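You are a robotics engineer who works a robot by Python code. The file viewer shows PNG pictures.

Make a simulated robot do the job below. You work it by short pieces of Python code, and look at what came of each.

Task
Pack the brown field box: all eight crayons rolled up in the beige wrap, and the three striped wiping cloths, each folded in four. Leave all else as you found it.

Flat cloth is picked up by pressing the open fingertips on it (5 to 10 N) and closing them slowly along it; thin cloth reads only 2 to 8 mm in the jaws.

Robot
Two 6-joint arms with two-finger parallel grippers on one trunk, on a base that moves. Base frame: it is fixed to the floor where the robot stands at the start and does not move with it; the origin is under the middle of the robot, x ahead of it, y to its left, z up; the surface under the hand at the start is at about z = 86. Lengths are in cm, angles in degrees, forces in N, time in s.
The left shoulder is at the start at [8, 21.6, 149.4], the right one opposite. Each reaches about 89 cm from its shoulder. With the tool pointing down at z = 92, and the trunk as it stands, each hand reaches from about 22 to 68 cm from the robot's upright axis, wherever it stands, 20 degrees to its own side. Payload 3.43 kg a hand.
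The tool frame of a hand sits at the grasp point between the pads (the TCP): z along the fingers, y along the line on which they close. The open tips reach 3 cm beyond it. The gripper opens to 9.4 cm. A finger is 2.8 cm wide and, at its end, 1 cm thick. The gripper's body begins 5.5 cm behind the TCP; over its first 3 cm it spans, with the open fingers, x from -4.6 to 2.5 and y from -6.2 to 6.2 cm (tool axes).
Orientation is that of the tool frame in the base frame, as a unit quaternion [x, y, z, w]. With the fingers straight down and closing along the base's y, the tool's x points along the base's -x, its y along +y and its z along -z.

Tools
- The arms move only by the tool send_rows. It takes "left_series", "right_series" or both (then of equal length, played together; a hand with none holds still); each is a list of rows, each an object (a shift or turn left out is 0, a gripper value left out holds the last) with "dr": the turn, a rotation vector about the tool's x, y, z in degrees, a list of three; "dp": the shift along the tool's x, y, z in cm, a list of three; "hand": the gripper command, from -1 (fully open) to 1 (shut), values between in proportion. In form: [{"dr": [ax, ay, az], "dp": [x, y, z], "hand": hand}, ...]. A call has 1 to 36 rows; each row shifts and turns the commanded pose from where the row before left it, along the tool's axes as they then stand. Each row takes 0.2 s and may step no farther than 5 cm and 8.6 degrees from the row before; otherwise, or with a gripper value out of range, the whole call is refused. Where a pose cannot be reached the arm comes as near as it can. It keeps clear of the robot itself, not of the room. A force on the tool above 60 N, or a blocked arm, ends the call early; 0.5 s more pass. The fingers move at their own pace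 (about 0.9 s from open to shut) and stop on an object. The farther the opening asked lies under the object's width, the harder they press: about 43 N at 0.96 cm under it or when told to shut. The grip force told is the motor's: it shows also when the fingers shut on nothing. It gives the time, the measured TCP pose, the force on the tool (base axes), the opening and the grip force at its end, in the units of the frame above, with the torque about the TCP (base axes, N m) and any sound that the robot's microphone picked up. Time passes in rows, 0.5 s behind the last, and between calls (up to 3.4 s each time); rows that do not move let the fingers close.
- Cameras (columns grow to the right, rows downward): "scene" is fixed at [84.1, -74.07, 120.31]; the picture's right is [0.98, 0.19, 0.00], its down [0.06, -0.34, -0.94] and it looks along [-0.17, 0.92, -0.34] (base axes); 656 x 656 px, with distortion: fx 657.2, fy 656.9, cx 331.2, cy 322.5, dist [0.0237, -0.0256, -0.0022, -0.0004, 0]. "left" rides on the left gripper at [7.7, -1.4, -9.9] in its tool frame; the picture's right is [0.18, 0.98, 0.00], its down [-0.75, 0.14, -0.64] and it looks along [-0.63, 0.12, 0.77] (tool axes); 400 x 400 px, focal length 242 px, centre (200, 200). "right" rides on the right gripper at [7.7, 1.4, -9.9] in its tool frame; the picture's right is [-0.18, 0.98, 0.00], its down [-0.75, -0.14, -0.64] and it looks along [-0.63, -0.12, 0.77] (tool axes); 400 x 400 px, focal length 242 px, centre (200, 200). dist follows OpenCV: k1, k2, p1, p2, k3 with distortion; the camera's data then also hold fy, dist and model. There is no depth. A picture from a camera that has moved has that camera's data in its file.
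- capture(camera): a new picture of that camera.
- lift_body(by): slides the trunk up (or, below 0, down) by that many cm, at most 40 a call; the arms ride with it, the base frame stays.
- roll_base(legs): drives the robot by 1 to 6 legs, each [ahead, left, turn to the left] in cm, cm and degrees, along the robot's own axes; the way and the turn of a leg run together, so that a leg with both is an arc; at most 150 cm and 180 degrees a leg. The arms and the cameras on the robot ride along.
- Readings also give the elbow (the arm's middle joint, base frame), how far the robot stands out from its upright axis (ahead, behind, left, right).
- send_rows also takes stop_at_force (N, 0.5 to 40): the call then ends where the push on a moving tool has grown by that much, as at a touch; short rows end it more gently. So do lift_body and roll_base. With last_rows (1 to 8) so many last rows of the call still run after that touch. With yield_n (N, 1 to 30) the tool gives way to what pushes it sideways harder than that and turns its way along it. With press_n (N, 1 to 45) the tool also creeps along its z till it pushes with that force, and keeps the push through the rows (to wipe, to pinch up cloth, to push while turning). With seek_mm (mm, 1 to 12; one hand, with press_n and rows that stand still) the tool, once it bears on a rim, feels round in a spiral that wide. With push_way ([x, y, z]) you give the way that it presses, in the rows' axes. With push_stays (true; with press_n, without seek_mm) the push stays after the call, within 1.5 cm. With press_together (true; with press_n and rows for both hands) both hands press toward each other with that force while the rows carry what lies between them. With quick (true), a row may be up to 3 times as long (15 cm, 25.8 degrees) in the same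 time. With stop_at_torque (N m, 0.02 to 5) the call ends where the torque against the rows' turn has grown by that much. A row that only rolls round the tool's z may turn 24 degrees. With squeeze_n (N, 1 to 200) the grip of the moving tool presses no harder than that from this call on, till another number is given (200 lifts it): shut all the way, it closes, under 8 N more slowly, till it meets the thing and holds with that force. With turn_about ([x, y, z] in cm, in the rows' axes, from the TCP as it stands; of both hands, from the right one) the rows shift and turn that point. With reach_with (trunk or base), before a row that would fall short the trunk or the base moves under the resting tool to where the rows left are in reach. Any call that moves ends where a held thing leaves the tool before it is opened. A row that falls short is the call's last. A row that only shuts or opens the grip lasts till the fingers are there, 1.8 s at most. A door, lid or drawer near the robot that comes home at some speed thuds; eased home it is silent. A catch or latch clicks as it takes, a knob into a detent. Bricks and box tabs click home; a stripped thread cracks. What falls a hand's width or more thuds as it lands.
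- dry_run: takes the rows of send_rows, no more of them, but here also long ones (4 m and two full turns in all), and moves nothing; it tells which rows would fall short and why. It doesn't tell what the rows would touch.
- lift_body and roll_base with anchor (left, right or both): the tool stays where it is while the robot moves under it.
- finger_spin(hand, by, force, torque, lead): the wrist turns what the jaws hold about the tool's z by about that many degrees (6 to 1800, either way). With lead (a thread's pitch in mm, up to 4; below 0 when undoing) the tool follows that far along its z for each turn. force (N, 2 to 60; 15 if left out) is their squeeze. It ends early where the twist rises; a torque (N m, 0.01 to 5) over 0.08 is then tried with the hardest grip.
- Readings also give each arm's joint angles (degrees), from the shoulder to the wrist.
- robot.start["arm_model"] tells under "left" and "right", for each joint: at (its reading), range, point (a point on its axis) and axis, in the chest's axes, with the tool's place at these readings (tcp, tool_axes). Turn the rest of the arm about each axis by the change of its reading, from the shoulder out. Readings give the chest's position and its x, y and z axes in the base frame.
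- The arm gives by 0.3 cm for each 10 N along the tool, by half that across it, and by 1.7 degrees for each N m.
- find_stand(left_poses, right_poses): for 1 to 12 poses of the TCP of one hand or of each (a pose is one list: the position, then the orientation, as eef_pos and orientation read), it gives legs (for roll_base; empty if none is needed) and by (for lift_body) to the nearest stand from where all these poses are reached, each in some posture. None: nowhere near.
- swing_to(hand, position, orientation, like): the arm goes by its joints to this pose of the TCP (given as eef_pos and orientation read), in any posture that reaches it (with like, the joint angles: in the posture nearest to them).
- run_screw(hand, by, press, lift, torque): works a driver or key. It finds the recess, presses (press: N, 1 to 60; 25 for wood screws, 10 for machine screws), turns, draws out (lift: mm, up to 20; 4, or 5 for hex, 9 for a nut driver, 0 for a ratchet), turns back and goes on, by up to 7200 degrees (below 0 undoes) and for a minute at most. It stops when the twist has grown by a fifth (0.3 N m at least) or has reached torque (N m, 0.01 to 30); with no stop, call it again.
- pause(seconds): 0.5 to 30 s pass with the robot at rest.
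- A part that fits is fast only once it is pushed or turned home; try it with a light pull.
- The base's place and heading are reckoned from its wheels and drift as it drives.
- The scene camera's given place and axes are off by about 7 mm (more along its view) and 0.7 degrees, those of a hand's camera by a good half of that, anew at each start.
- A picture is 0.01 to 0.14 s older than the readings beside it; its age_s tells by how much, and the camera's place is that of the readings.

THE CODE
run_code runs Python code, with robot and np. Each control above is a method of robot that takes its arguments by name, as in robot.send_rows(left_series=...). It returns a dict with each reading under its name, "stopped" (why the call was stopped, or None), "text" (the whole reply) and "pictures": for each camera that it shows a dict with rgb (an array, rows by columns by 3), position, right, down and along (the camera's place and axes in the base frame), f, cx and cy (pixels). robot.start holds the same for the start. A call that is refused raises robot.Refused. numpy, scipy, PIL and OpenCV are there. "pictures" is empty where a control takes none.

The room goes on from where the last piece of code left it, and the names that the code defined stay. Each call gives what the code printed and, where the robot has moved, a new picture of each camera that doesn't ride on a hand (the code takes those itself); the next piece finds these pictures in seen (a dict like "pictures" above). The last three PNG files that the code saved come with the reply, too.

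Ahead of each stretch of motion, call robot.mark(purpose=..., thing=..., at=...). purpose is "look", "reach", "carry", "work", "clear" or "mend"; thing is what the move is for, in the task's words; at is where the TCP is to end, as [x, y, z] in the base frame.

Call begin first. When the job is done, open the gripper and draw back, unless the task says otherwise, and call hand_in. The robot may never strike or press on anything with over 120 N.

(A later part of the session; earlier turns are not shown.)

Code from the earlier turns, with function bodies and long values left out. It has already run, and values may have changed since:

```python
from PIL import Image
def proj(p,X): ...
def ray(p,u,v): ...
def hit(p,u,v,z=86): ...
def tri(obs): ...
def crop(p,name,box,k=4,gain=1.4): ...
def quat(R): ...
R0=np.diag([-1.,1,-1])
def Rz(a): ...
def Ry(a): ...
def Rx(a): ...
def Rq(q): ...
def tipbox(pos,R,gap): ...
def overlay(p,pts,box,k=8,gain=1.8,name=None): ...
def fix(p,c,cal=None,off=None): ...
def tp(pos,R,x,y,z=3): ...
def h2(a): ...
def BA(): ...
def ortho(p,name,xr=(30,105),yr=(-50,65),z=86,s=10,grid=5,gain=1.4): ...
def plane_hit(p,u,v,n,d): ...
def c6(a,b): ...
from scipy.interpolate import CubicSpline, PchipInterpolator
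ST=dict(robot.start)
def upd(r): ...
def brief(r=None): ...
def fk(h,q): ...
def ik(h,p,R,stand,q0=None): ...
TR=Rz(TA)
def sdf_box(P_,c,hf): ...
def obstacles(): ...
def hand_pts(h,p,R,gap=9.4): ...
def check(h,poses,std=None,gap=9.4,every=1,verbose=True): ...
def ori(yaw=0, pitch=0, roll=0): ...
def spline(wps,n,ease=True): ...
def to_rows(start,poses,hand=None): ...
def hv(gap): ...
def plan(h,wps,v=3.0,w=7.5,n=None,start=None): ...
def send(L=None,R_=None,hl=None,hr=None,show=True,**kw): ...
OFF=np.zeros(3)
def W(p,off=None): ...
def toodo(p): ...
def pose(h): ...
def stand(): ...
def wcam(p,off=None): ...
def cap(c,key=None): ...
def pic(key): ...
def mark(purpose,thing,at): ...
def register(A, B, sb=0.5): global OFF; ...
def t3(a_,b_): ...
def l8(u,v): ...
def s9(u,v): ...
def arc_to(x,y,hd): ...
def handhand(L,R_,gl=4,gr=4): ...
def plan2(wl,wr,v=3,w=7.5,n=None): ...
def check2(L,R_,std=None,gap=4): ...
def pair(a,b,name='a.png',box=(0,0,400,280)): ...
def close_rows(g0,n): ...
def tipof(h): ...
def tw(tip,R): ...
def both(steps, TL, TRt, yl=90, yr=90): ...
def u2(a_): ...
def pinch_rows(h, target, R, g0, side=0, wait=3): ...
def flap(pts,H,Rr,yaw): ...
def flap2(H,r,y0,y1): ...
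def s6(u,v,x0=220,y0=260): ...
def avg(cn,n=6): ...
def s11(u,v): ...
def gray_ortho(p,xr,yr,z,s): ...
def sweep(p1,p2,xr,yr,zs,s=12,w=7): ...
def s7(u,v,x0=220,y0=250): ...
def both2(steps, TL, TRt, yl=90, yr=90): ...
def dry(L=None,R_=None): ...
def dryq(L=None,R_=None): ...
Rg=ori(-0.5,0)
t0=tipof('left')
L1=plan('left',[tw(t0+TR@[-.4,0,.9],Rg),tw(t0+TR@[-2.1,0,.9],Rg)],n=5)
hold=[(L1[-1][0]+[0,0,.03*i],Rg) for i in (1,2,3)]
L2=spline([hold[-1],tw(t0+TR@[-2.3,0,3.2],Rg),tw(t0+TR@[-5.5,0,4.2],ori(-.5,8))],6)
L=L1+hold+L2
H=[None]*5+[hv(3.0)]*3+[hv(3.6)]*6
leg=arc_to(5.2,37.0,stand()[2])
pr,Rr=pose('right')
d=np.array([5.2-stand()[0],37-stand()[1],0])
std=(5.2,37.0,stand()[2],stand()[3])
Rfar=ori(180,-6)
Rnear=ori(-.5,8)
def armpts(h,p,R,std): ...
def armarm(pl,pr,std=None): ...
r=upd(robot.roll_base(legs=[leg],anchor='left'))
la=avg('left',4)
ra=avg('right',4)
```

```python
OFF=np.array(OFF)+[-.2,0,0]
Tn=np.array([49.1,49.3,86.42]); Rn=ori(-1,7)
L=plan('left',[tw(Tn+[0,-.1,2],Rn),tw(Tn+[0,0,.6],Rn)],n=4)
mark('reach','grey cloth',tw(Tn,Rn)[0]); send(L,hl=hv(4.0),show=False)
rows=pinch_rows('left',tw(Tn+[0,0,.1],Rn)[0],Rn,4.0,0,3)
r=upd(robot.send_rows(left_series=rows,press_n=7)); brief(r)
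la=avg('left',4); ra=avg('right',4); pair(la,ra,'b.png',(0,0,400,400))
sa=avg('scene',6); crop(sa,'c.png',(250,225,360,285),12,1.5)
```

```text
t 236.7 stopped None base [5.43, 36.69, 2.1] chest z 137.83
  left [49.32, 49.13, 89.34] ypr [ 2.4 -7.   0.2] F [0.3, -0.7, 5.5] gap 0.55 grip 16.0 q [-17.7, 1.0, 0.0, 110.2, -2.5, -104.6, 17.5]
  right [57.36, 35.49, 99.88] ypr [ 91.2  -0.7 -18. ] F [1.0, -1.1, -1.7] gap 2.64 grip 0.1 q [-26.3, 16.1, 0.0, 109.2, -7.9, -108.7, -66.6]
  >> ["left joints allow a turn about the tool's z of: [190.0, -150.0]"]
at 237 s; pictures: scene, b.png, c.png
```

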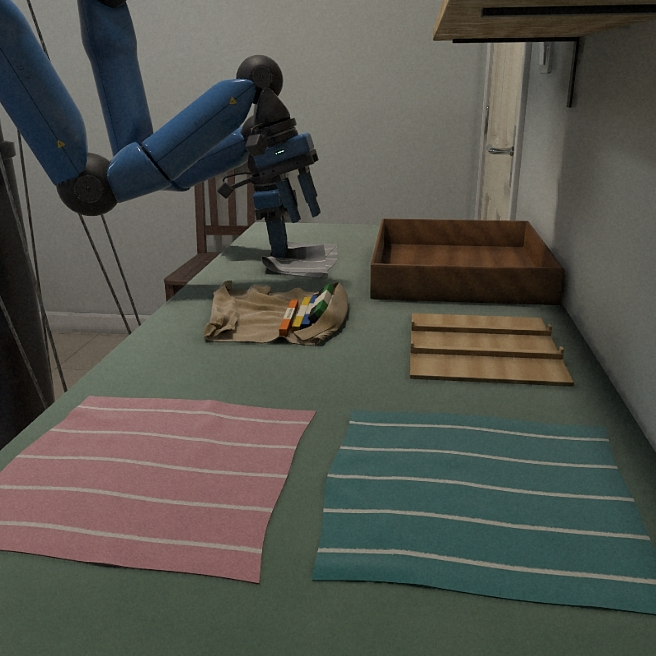

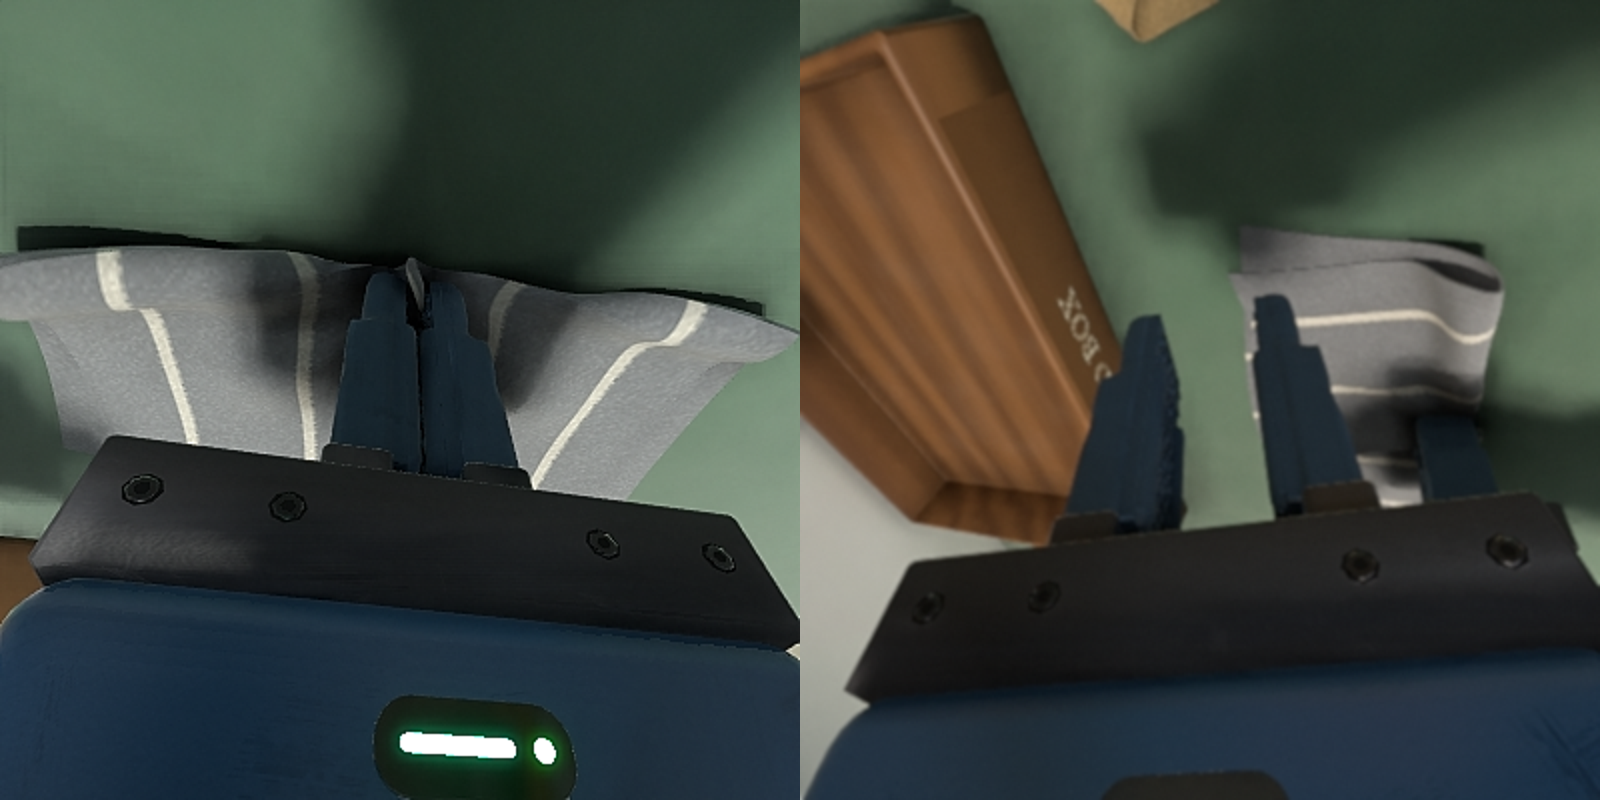

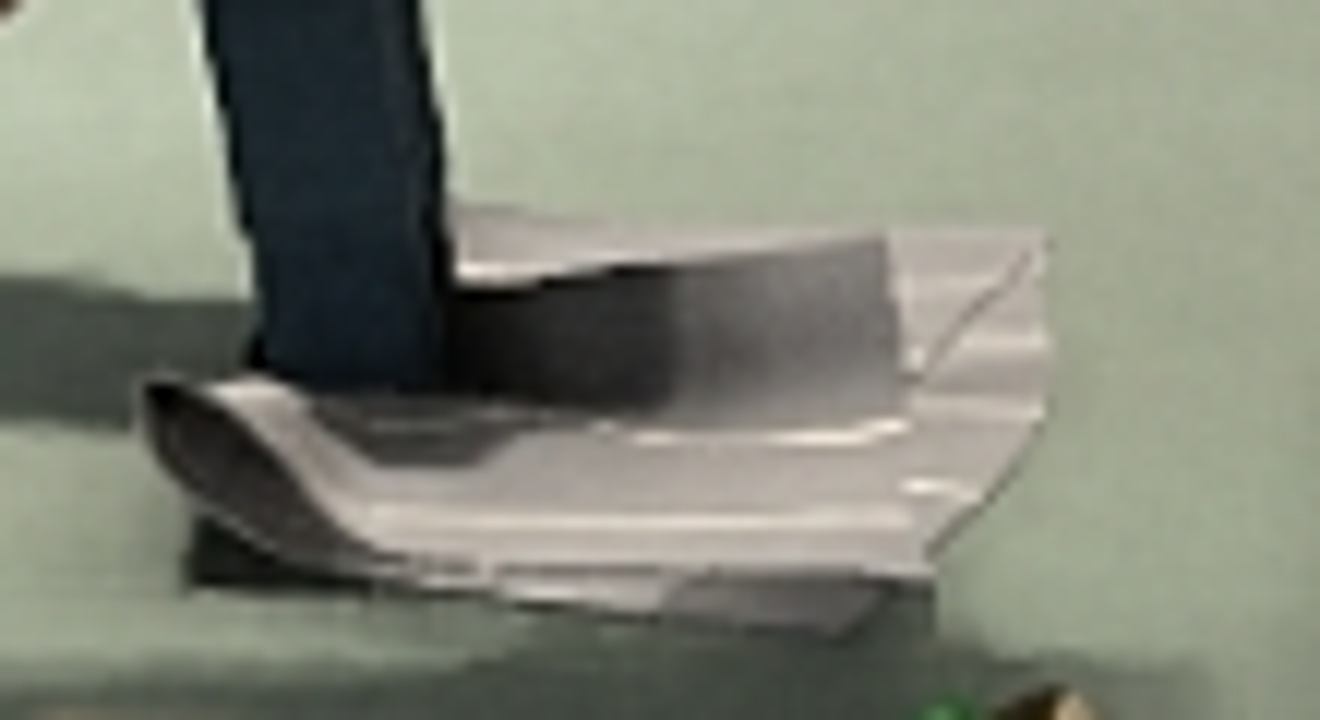

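```python
Tn=tipof('left'); print(Tn)
wl=[tw(Tn+[-.1,0,.6],ori(-1,24))]
Rfar=ori(179,-5)
wr=[tw([61.5,41,95],ori(125,9)),tw([61.3,48.5,91],ori(172,-3)),tw([61.0,49.4,89.3],Rfar)]
R_=plan('right',wr,v=2.5,w=8); L=plan('left',wl,n=7); L=L+[L[-1]]*(len(R_)-len(L))
check2(L,R_,gap=4); print([armarm(a,b) for a,b in zip(L,R_)])
if dry(L,R_):
    mark('reach','grey cloth',R_[-1][0]); send(L,R_,hr=hv(4.0))
    la=avg('left',4); ra=avg('right',6); pair(la,ra,'b.png',(0,0,400,400))
    ortho(ra,'a.png',(46,68),(33,66),86.1,36,2,1.6)
    sa=avg('scene',6); crop(sa,'c.png',(250,225,360,285),12,1.5)
```

```text
[49.17292661 49.30445389 86.36237608]
left ik err 0.0 {'table': np.float64(1.7)} qmin [ -22.   -9.  111.   -9. -103.   18.] qmax [-18.   0. 119.  -3. -87.  21.]
right ik err 0.0 {} qmin [ -33.   17.   50.   -7. -109. -148.] qmax [-26.  44. 107.   3. -98. -69.]
rows 16 hand-hand 4.6
[np.float64(4.6), np.float64(4.8), np.float64(5.1), np.float64(4.7), np.float64(4.7), np.float64(5.0), np.float64(5.2), np.float64(5.4), np.float64(5.6), np.float64(5.9), np.float64(5.8), np.float64(5.4), np.float64(5.0), np.float64(4.8), np.float64(4.6), np.float64(4.4)]
t 240.6 stopped None base [5.43, 36.69, 2.1] chest z 137.83
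  left [48.31, 49.0, 89.55] ypr [  2.2 -24.    0.7] F [0.3, -2.2, 2.0] gap 0.24 grip 18.1 q [-22.4, -9.5, 0.0, 118.5, -9.7, -87.0, 21.6]
  right [61.81, 49.18, 92.22] ypr [-177.6   -5.1    0.4] F [2.5, -0.6, -0.1] gap 4.03 grip 0.0 q [-32.7, 44.1, 0.0, 49.5, 2.4, -98.1, -147.6]
  >> ["left joints allow a turn about the tool's z of: [190.0, -150.0]", "right joints allow a turn about the tool's z of: [320.0, -20.0]"]
at 241 s; pictures: scene, b.png, a.png, c.png
```

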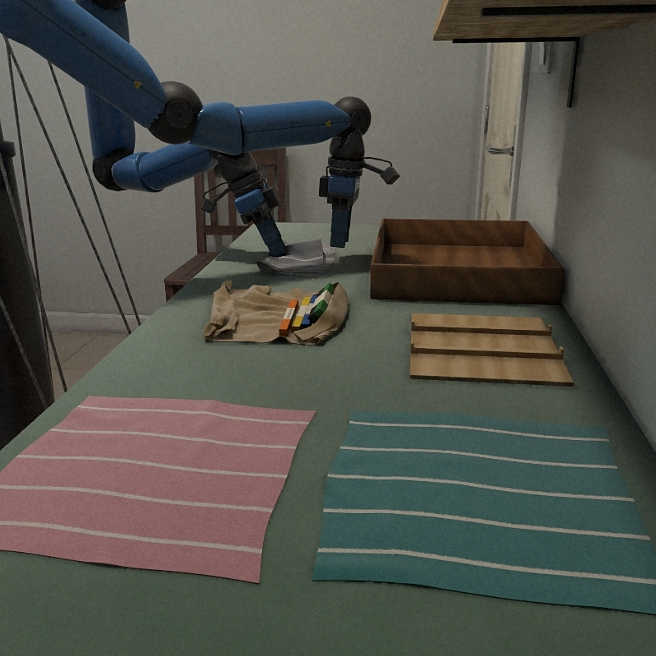

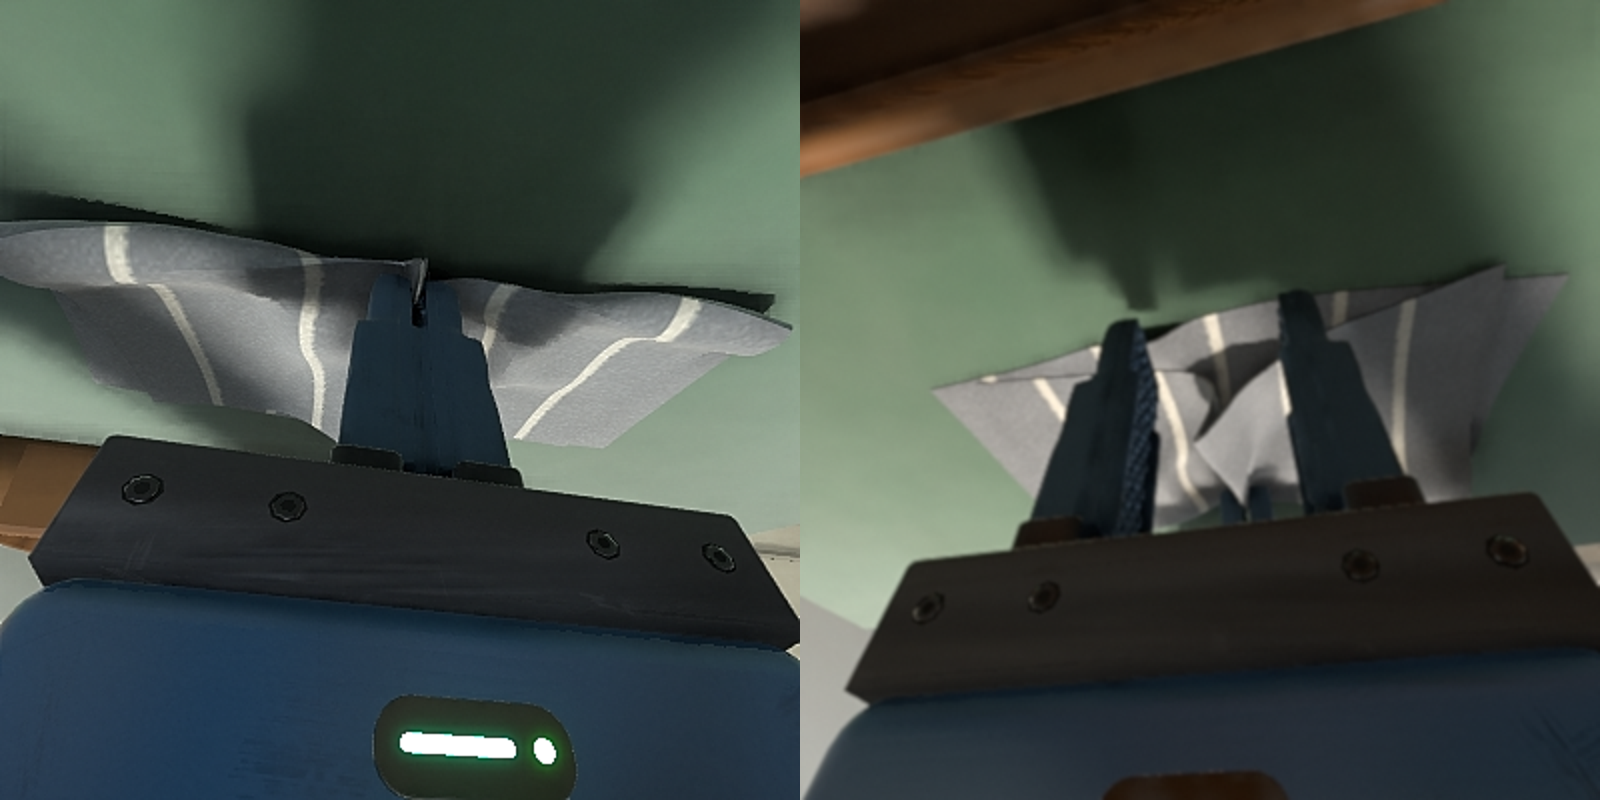

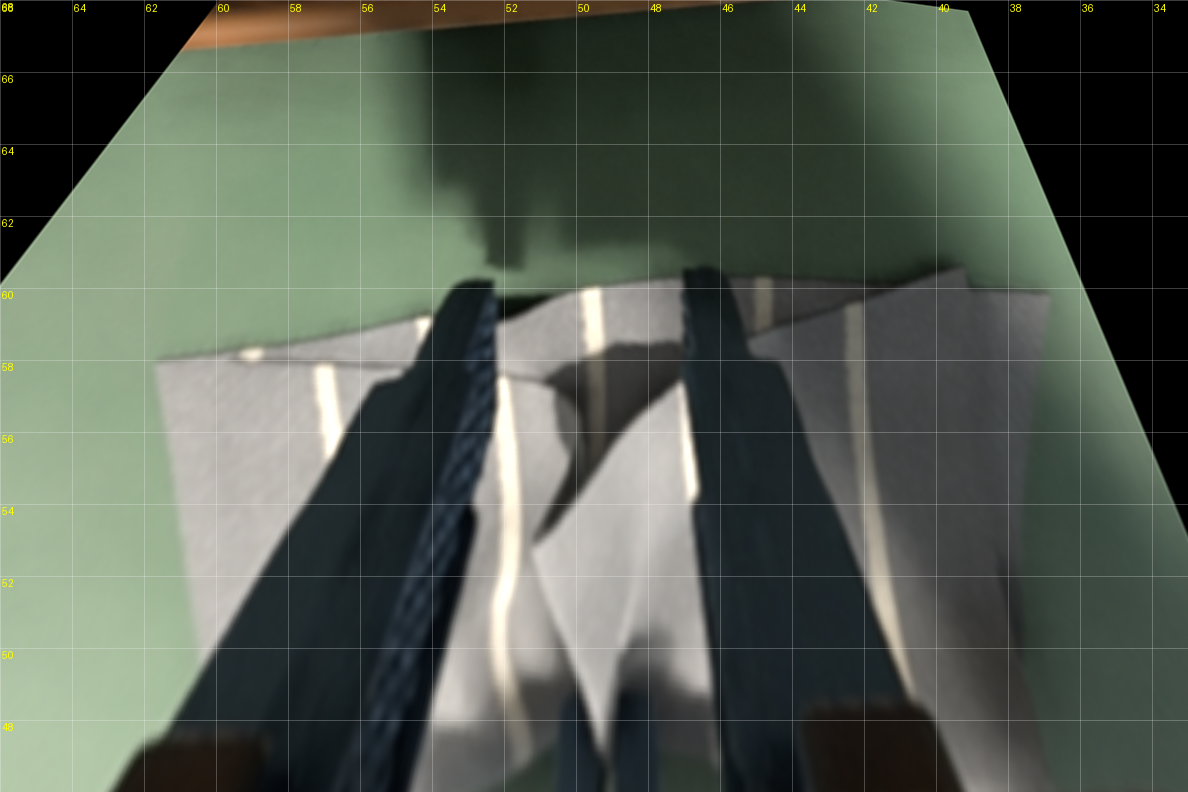

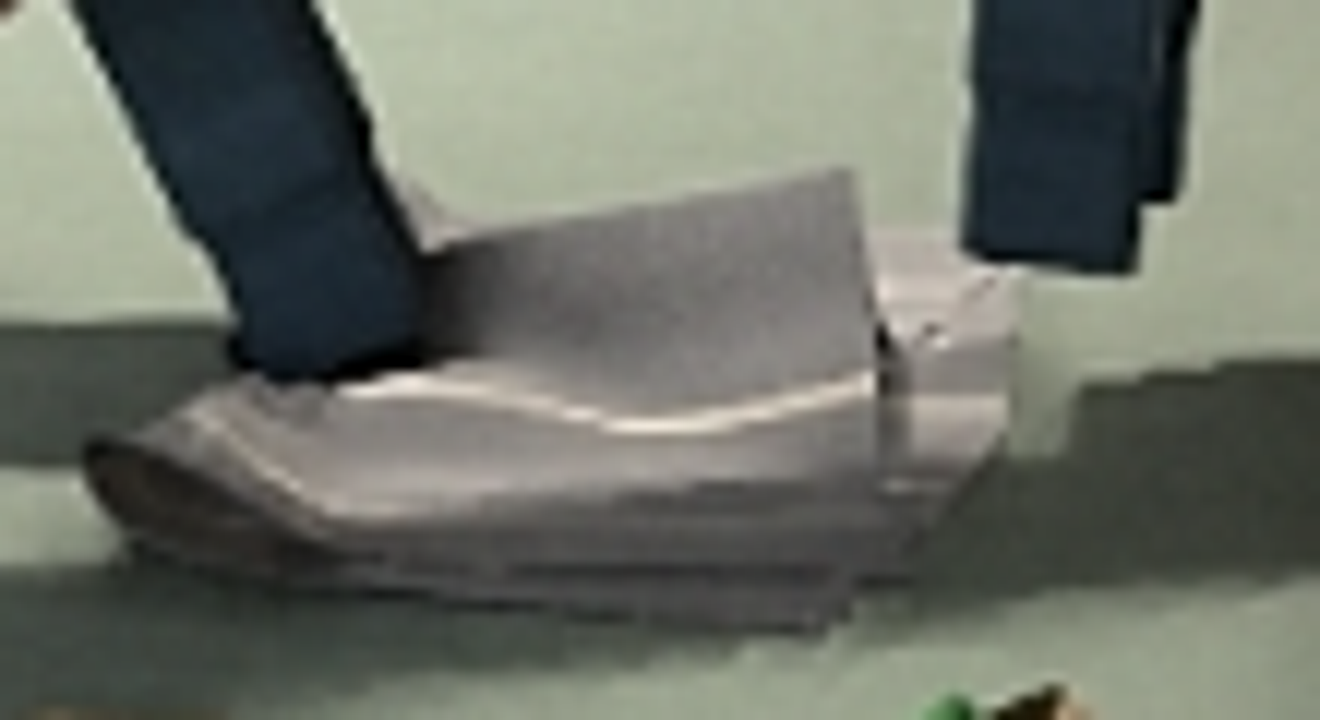

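```python
Tf=np.array([58.5,49.55,86.25]); Rfar=ori(182,-5)
R_=plan('right',[tw(Tf+[.5,0,1.8],Rfar),tw(Tf+[0,0,.5],Rfar)],n=4)
print(armarm(pose('left'),R_[-1]),handhand([pose('left')],[R_[-1]],.3,4))
if dry(None,R_):
    mark('reach','grey cloth',tw(Tf,Rfar)[0]); send(None,R_,show=False)
    rows=pinch_rows('right',tw(Tf+[0,0,.1],Rfar)[0],Rfar,4.0,0,3)
    r=upd(robot.send_rows(right_series=rows,press_n=7)); brief(r)
    la=avg('left',4); ra=avg('right',4); pair(la,ra,'b.png',(0,0,400,400))
    sa=avg('scene',6); crop(sa,'c.png',(250,225,360,285),12,1.5)
```

```text
2.7 4.7
t 246.6 stopped None base [5.43, 36.69, 2.1] chest z 137.83
  left [48.26, 48.97, 89.57] ypr [  2.2 -24.    0.7] F [-0.2, -1.8, 1.4] gap 0.24 grip 18.4 q [-22.4, -9.5, 0.0, 118.4, -9.7, -87.0, 21.6]
  right [59.27, 49.34, 89.22] ypr [-174.5   -4.5   -0.3] F [0.3, -3.3, 6.0] gap 0.26 grip 23.0 q [-34.2, 39.2, 0.0, 53.0, 2.6, -96.0, -149.2]
  >> ["right joints allow a turn about the tool's z of: [320.0, -20.0]"]
at 247 s; pictures: scene, b.png, c.png
```

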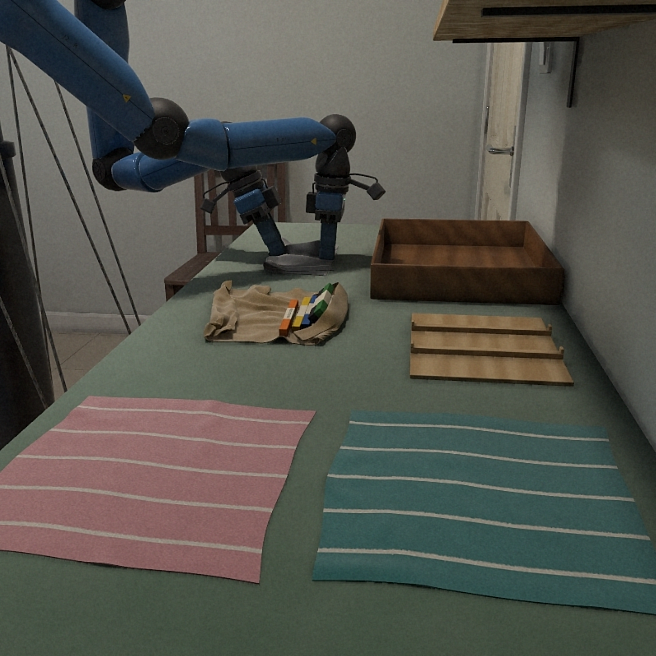

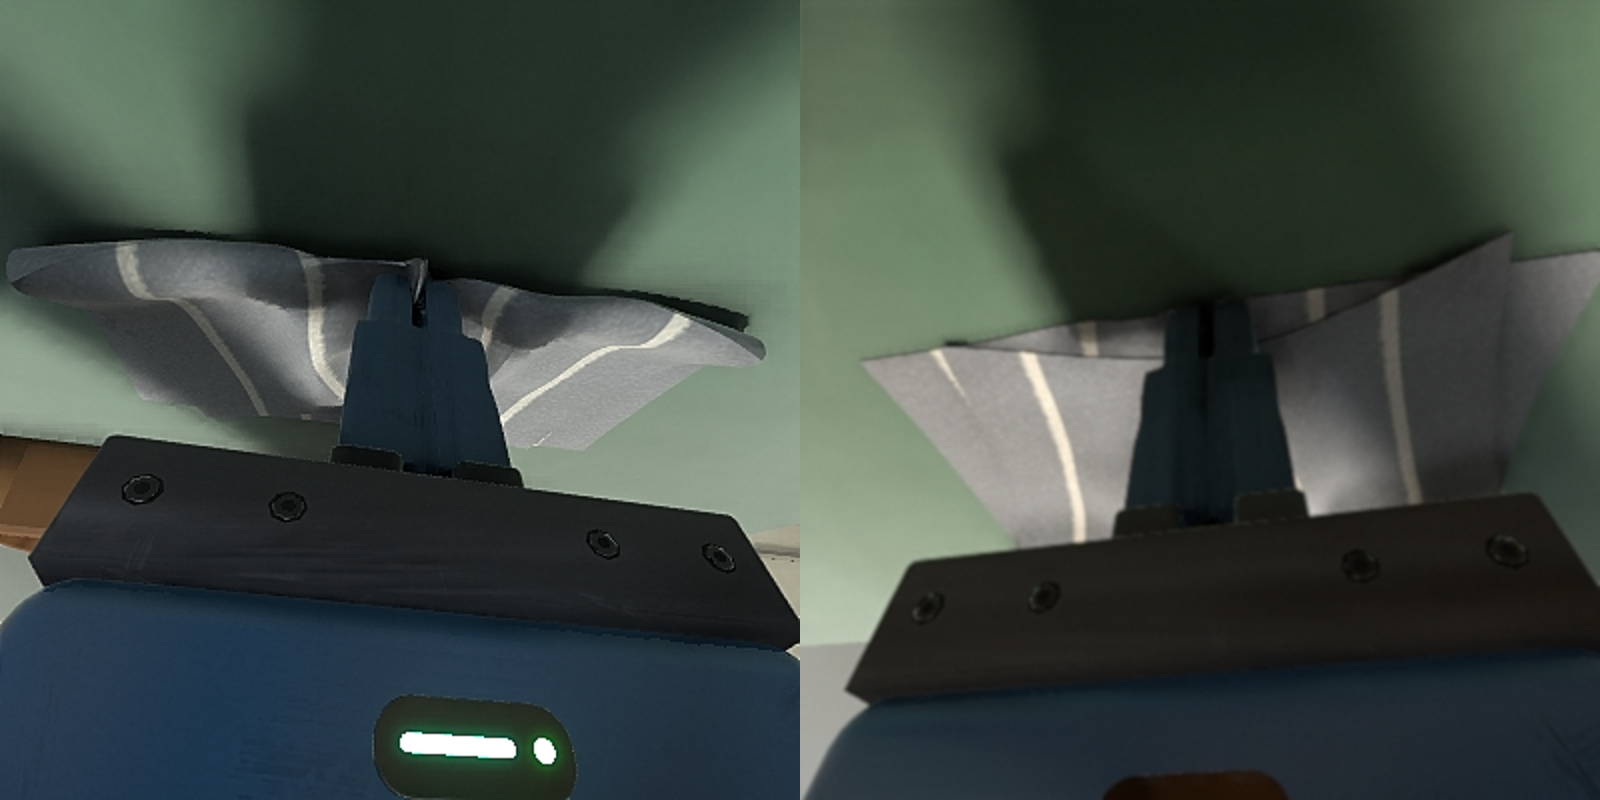

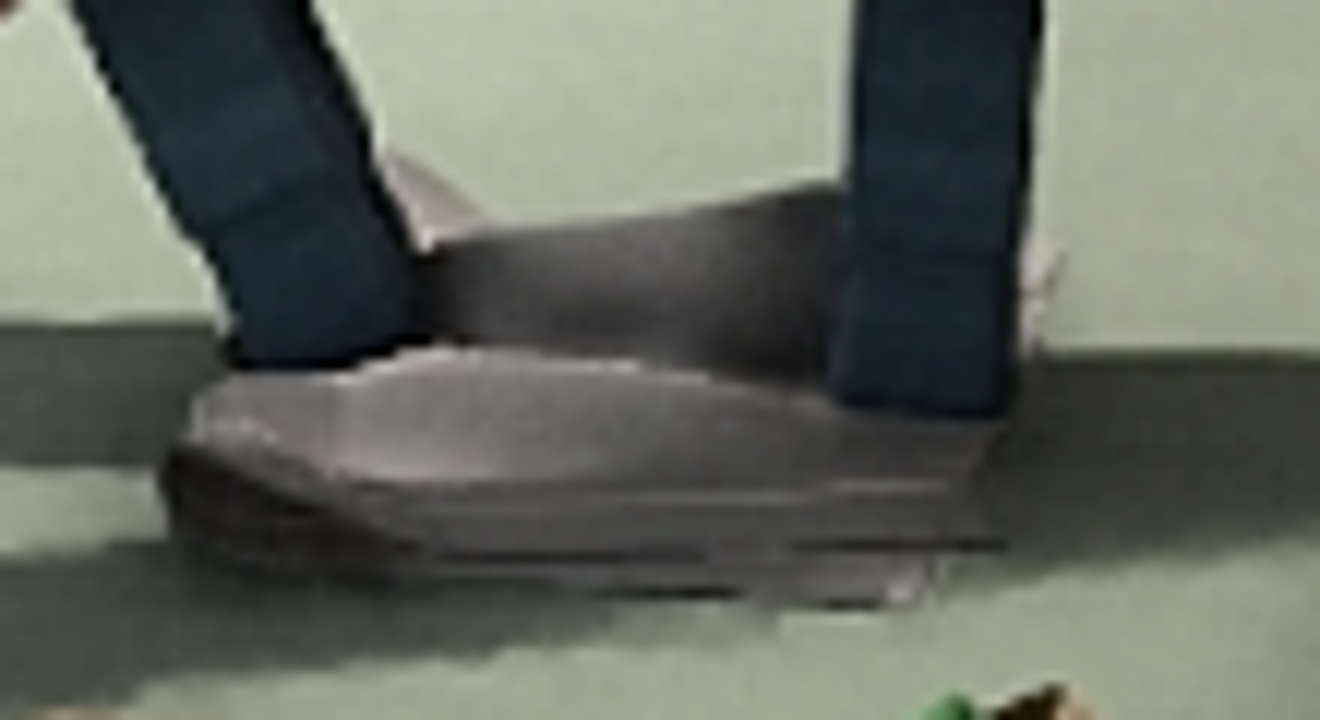

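```python
tl,tr=tipof('left'),tipof('right'); print(tl,tr,np.linalg.norm(tl-tr))
def pairpose(C,psi,sep,pitch,lamL,lamR):
    # psi: direction from the left tips to the right tips (table axes); lam: lean of each hand away from the other; pitch about the table's y
    d=TR@u2(psi); C=np.array(C,float)
    RL=TR@Ry(-pitch)@Rz(psi)@Ry(-lamL)@R0; RR=TR@Ry(-pitch)@Rz(psi)@Ry(lamR)@Rz(180)@R0
    return tw(C-d*sep/2,RL),tw(C+d*sep/2,RR)
def pp(steps):
    o=[pairpose(*s_) for s_ in steps]; return [a for a,b in o],[b for a,b in o]
wl,wr=pp([([54.5,49.4,90.5],-3,9.5,0,24,3),([56,49,95.5],-18,9.6,10,16,9),([58,48,100],-55,9.7,24,12,12),([61,46,104],-90,9.7,38,11,11)])
L,R_=plan2(wl,wr,v=2,w=6)
check2(L,R_,gap=.3); print([float(armarm(a,b)) for a,b in zip(L,R_)]); print(dryq(L,R_))
```

```text
[48.96774031 49.20122992 86.83011949] [58.52303787 49.53806631 86.22913355] 9.580102007013071
left ik err 0.0 {'table': np.float64(2.7)} qmin [ -22.   -9.  120.   -9. -100.  -81.] qmax [ -9.   8. 130.   4. -89.  20.]
right ik err 0.0 {'table': np.float64(2.6)} qmin [ -34.   15.   55.   -6. -108. -148.] qmax [-28.  39. 117.   3. -93. -69.]
rows 24 hand-hand 3.8
[2.5, 2.5, 2.5, 2.8, 3.0, 3.4, 3.8, 4.2, 3.9, 3.8, 3.8, 3.8, 3.9, 4.0, 4.0, 4.0, 4.1, 4.0, 3.9, 3.9, 3.9, 3.9, 3.9, 3.9]
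['every row is in reach']
at 247 s; pictures: scene
```

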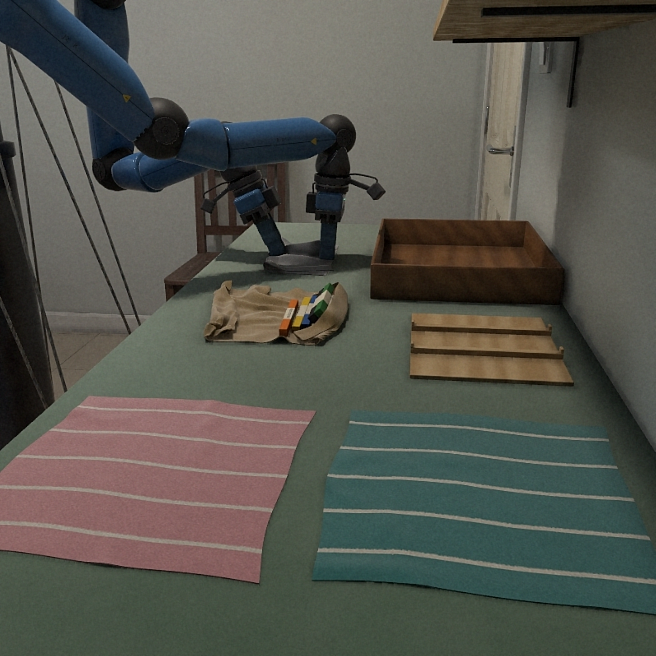

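```python
def pplan(steps,n,ease=True):
    P=np.array([[*s_[0],*s_[1:]] for s_ in steps],float)
    d=np.linalg.norm(np.diff(P[:,:3],axis=0),axis=1)+.2*np.abs(np.diff(P[:,3]))+.2*np.abs(np.diff(P[:,5]))+1e-3
    s=np.r_[0,np.cumsum(d)]/d.sum(); t=np.arange(1,n+1)/n
    if ease: t=.45*t+.55*(t*t*(3-2*t))
    Q=PchipInterpolator(s,P)(np.clip(t,0,1)); o=[pairpose(q[:3],*q[3:]) for q in Q]
    return [a for a,b in o],[b for a,b in o]
C0=(tl+tr)/2
PS=([61,46,104],-90,9.8,38,11,11)
L,R_=pplan([(C0+[0,0,.3],-1.7,9.58,0,24,4.5),([54.5,49.4,90.5],-3,9.6,0,24,3),([56,49,95.5],-14,9.7,10,16,9),([58,48,100],-52,9.8,24,12,12),PS],24)
check2(L,R_,gap=.3); print(min(armarm(a,b) for a,b in zip(L,R_)))
if dry(L,R_):
    mark('work','grey cloth',L[-1][0]); send(L,R_)
    la=avg('left',4); ra=avg('right',4); pair(la,ra,'b.png',(0,0,400,400))
    sa=avg('scene',6); crop(sa,'c.png',(260,130,400,290),7,1.5)
```

```text
left ik err 0.0 {'table': np.float64(2.7)} qmin [-21.  -9. 120.  -8. -99. -81.] qmax [ -8.   8. 131.   5. -88.  20.]
right ik err 0.0 {'table': np.float64(3.3)} qmin [ -34.   15.   56.   -6. -109. -145.] qmax [-28.  40. 117.   2. -93. -69.]
rows 24 hand-hand 4.0
2.6
t 251.7 stopped None base [5.43, 36.69, 2.1] chest z 137.83
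  left [59.53, 51.18, 106.23] ypr [-93.9  -8.9  38.1] F [-0.8, -6.7, 0.5] gap 0.24 grip 18.1 q [-8.7, 8.6, 0.0, 125.9, 5.2, -95.7, -81.6]
  right [60.06, 40.29, 106.07] ypr [100.3  -8.8 -38.2] F [2.3, 1.3, -1.5] gap 0.24 grip 21.8 q [-29.0, 15.0, 0.0, 116.3, -6.1, -92.8, -68.8]
  >> ["left joints allow a turn about the tool's z of: [90.0, -250.0]", "right joints allow a turn about the tool's z of: [240.0, -100.0]"]
at 252 s; pictures: scene, b.png, c.png
```

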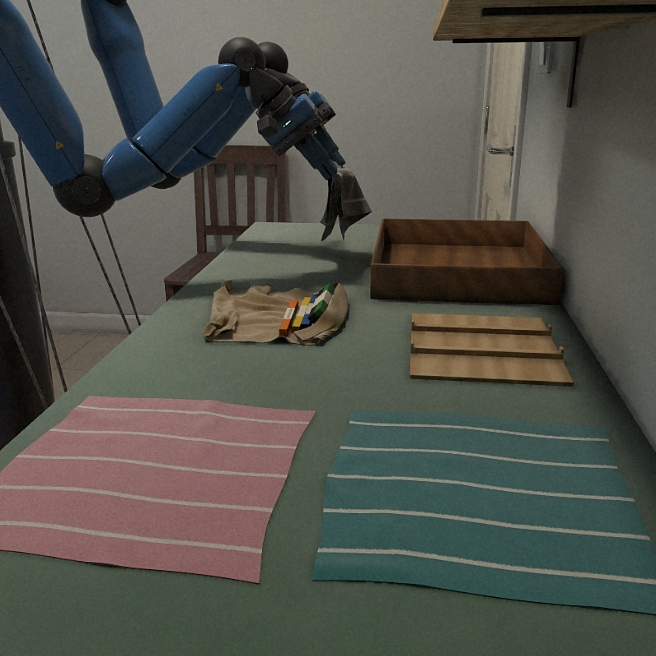

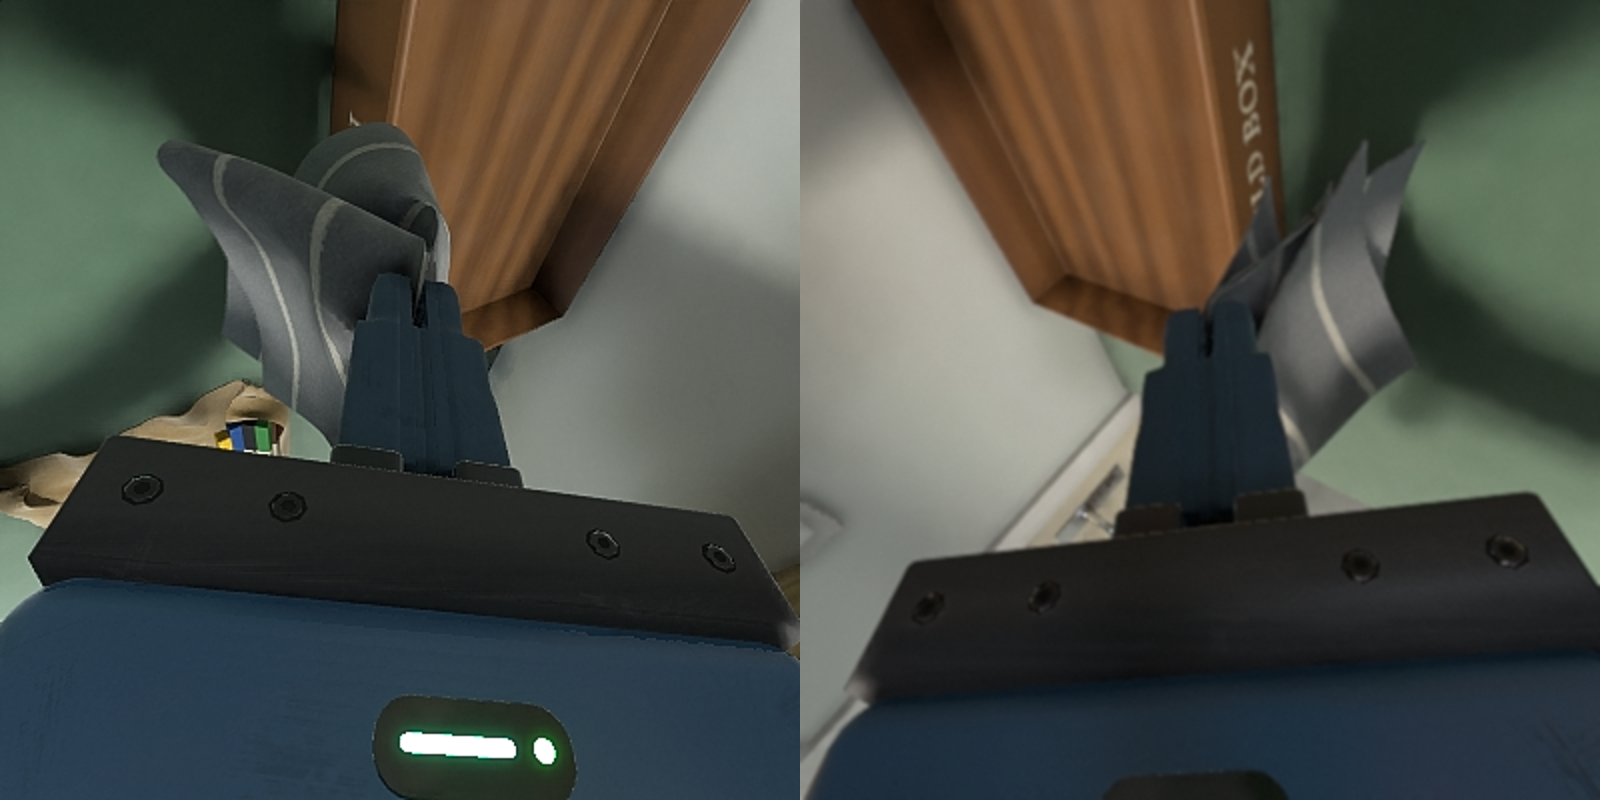

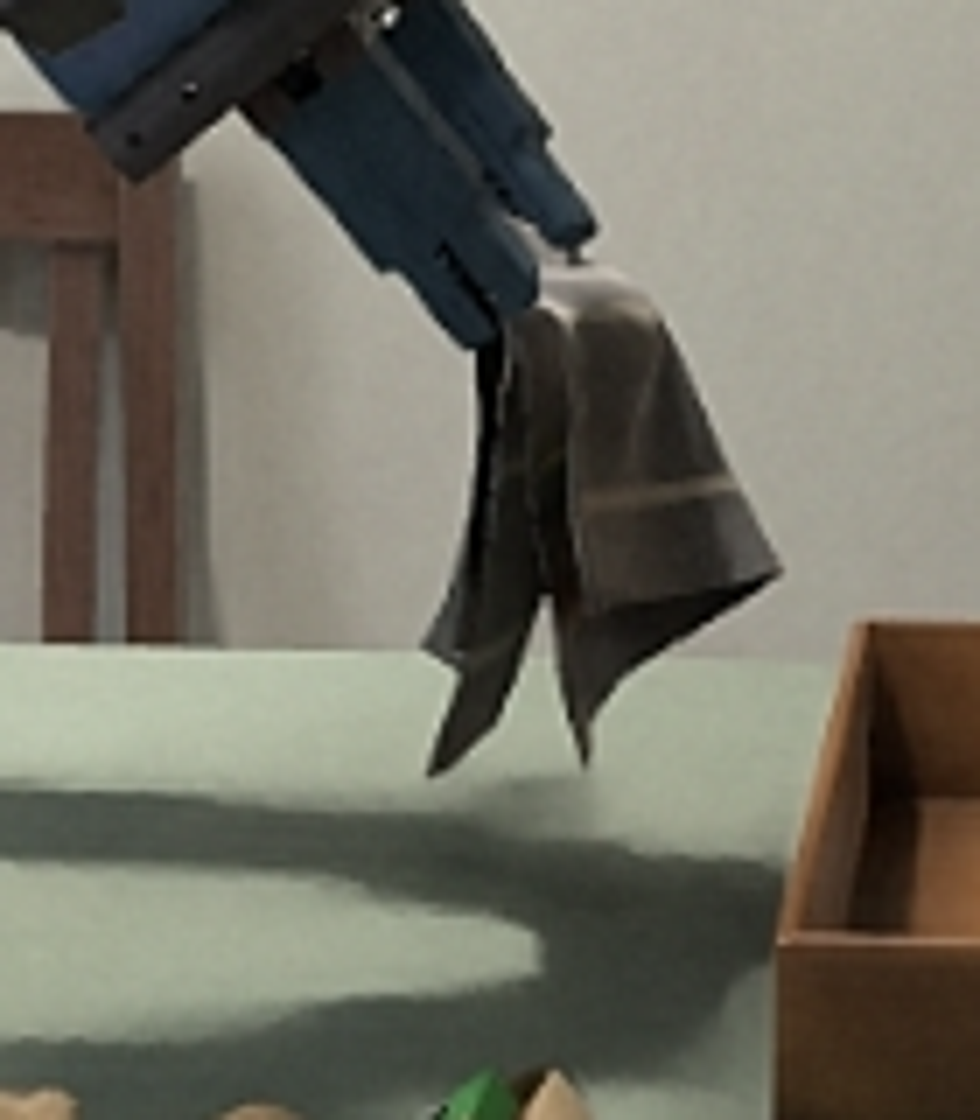

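```python
sa=avg('scene',12); crop(sa,'c.png',(305,155,385,250),12,2.2)
la=avg('left',8); ra=avg('right',8)
A=crop(la,None,(60,45,260,245),4,1.8); B=crop(ra,None,(150,50,350,250),4,2.0)
I=Image.new('RGB',(1600,800)); I.paste(A,(0,0)); I.paste(B,(800,0)); I.save('b.png')
print(tipof('left'),tipof('right'),la['position'],ra['position'])
```

```text
[ 60.83329685  50.90857538 103.89903669] [ 61.35548086  41.197917   103.73997867] [ 52.04261663  60.25242174 111.88611552] [ 54.65378225  30.294361   111.66955806]
at 252 s; pictures: c.png, b.png
```

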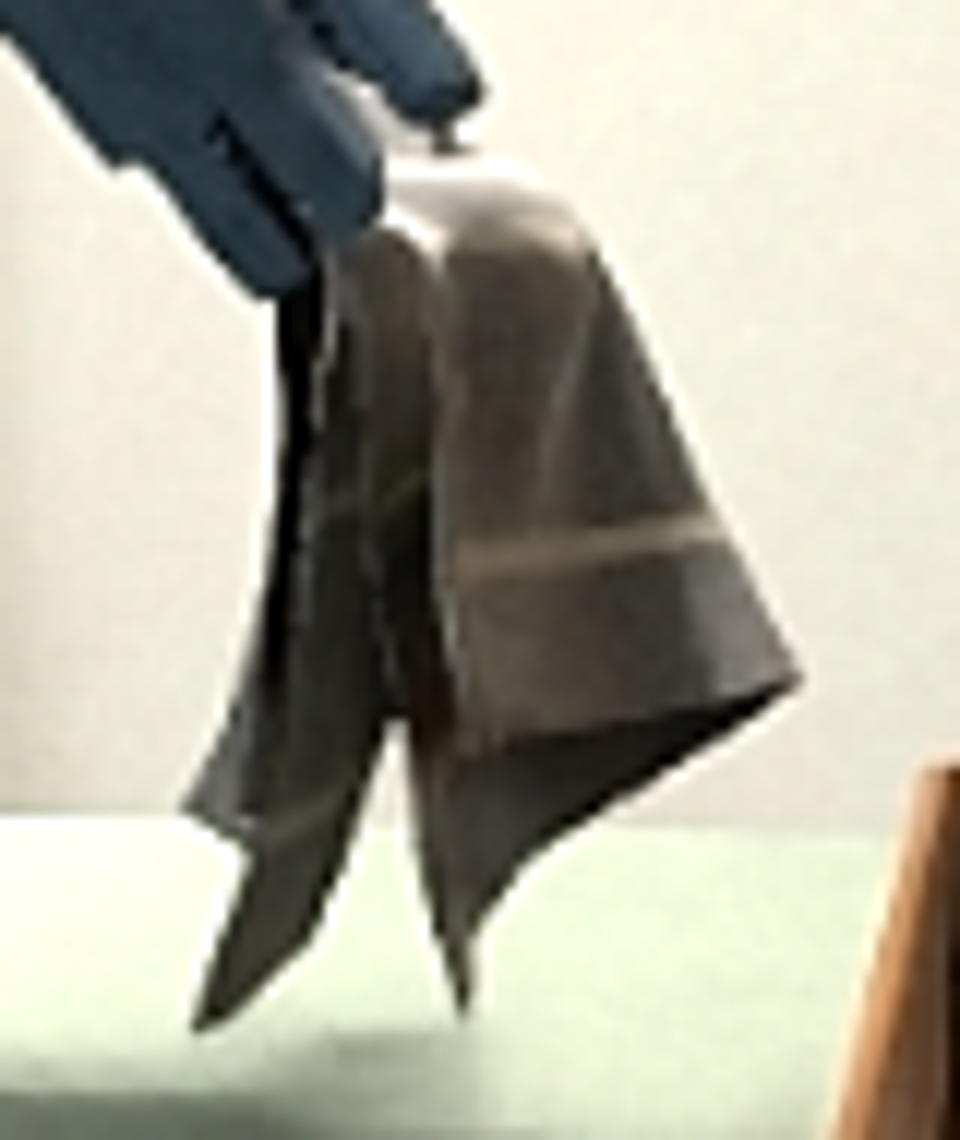

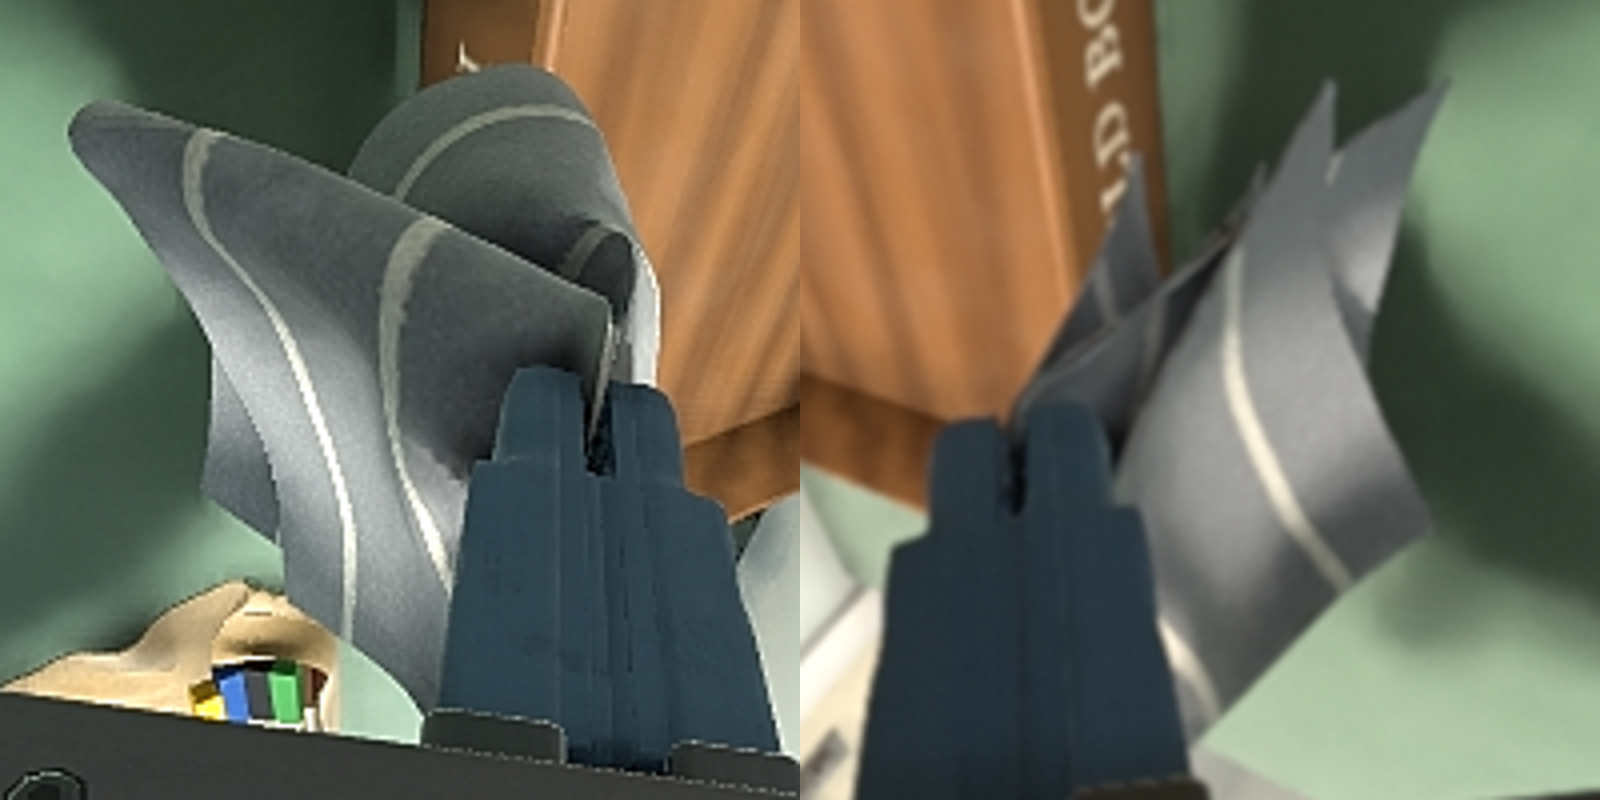

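```python
def sc(u,v): return (305+u/12,155+v/12)
def rc(u,v): return (150+(u-800)/4,50+v/4)
def lc(u,v): return (60+u/4,45+v/4)
for nm,obs in {'near inner corner':[(sa,*sc(200,1030)),(ra,*rc(1448,80))],'near outer':[(sa,*sc(185,808)),(ra,*rc(1330,80))],'far outer':[(sa,*sc(465,760)),(ra,*rc(1135,150))],'far inner':[(sa,*sc(465,1020)),(ra,*rc(1262,160))],'near crease':[(la,*lc(72,125)),(ra,*rc(1432,530))],'far bulge':[(sa,*sc(800,680)),(la,*lc(540,68))]}.items():
    X,e=tri(obs); print(nm,X.round(1),e)
std=stand()
for zt in (137.8,133,130):
  for pt in (55,62,70):
    a,b=pairpose([94.5,39,99.5],-90,9.7,pt,11,11); s2=(*std[:3],zt)
    print(zt,pt,round(check('left',[a],s2,.3,verbose=False)[0],1),round(check('right',[b],s2,.3,verbose=False)[0],1))
```

```text
near inner corner [59.7 40.2 92. ] [array([-0.3,  0.1]), array([-0.8,  0.2])]
near outer [60.2 38.3 95.9] [array([ 1.4, -0.8]), array([ 4.5, -1.5])]
far outer [63.9 40.1 96.3] [array([ 0.3, -0.2]), array([ 0.8, -0.3])]
far inner [63.4 42.7 91.7] [array([-0.,  0.]), array([-0.1,  0. ])]
near crease [57.1 50.9 93. ] [array([-0.,  0.]), array([-0., -0.])]
far bulge [66.7 52.4 94.9] [array([-2.3,  1.6]), array([6.4, 0.1])]
137.8 55 0.1 0.0
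137.8 62 0.0 0.0
137.8 70 0.0 0.0
133 55 0.0 0.0
133 62 0.0 0.0
133 70 0.0 0.0
130 55 0.0 0.0
130 62 0.0 0.0
130 70 0.0 0.0
at 252 s; pictures: none, as the robot has not moved
```

```python
st=[PS,([67,44.3,105.6],-90,9.7,44,11,11),([79,41.5,105],-90,9.7,56,11,11),([90,39.6,100.3],-90,9.7,65,11,11),([94.6,39.2,98.9],-90,9.7,66,11,11),([93.8,39.1,97.7],-90,9.7,66,11,11),([90,38.8,96.8],-90,9.7,63,11,11)]
L,R_=pplan(st,26); PS2=st[-1]
check2(L,R_,gap=.3); print(min(armarm(a,b) for a,b in zip(L,R_)))
if dry(L,R_):
    mark('carry','grey cloth',L[-1][0]); send(L,R_); PS=PS2
    la=avg('left',4); ra=avg('right',4); pair(la,ra,'b.png',(0,0,400,400))
    sa=avg('scene',6); crop(sa,'c.png',(430,160,590,290),7,1.7)
```

```text
left ik err 0.0 {} qmin [-14.   9.  15. -23. -95. -81.] qmax [ -9.  56. 125.   4.  -6. -61.]
right ik err 0.0 {'boxR': np.float64(3.2)} qmin [ -28.   15.   20.   -6.  -92. -108.] qmax [-10.  54. 116.  22.  -8. -69.]
rows 26 hand-hand 3.9
3.9
t 257.7 stopped None base [5.43, 36.69, 2.1] chest z 137.83
  left [87.58, 43.83, 98.2] ypr [-96.2  -5.   63.8] F [0.6, -5.8, 0.2] gap 0.24 grip 17.5 q [-13.9, 40.1, 0.0, 47.0, -7.6, -23.4, -76.0]
  right [88.16, 32.72, 98.24] ypr [102.8  -4.7 -63.4] F [0.0, -1.9, 3.4] gap 0.24 grip 21.4 q [-10.6, 39.4, 0.0, 48.5, 6.1, -24.6, -91.5]
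  >> ["left joints allow a turn about the tool's z of: [90.0, -250.0]", "right joints allow a turn about the tool's z of: [260.0, -80.0]"]
at 259 s; pictures: scene, b.png, c.png
```

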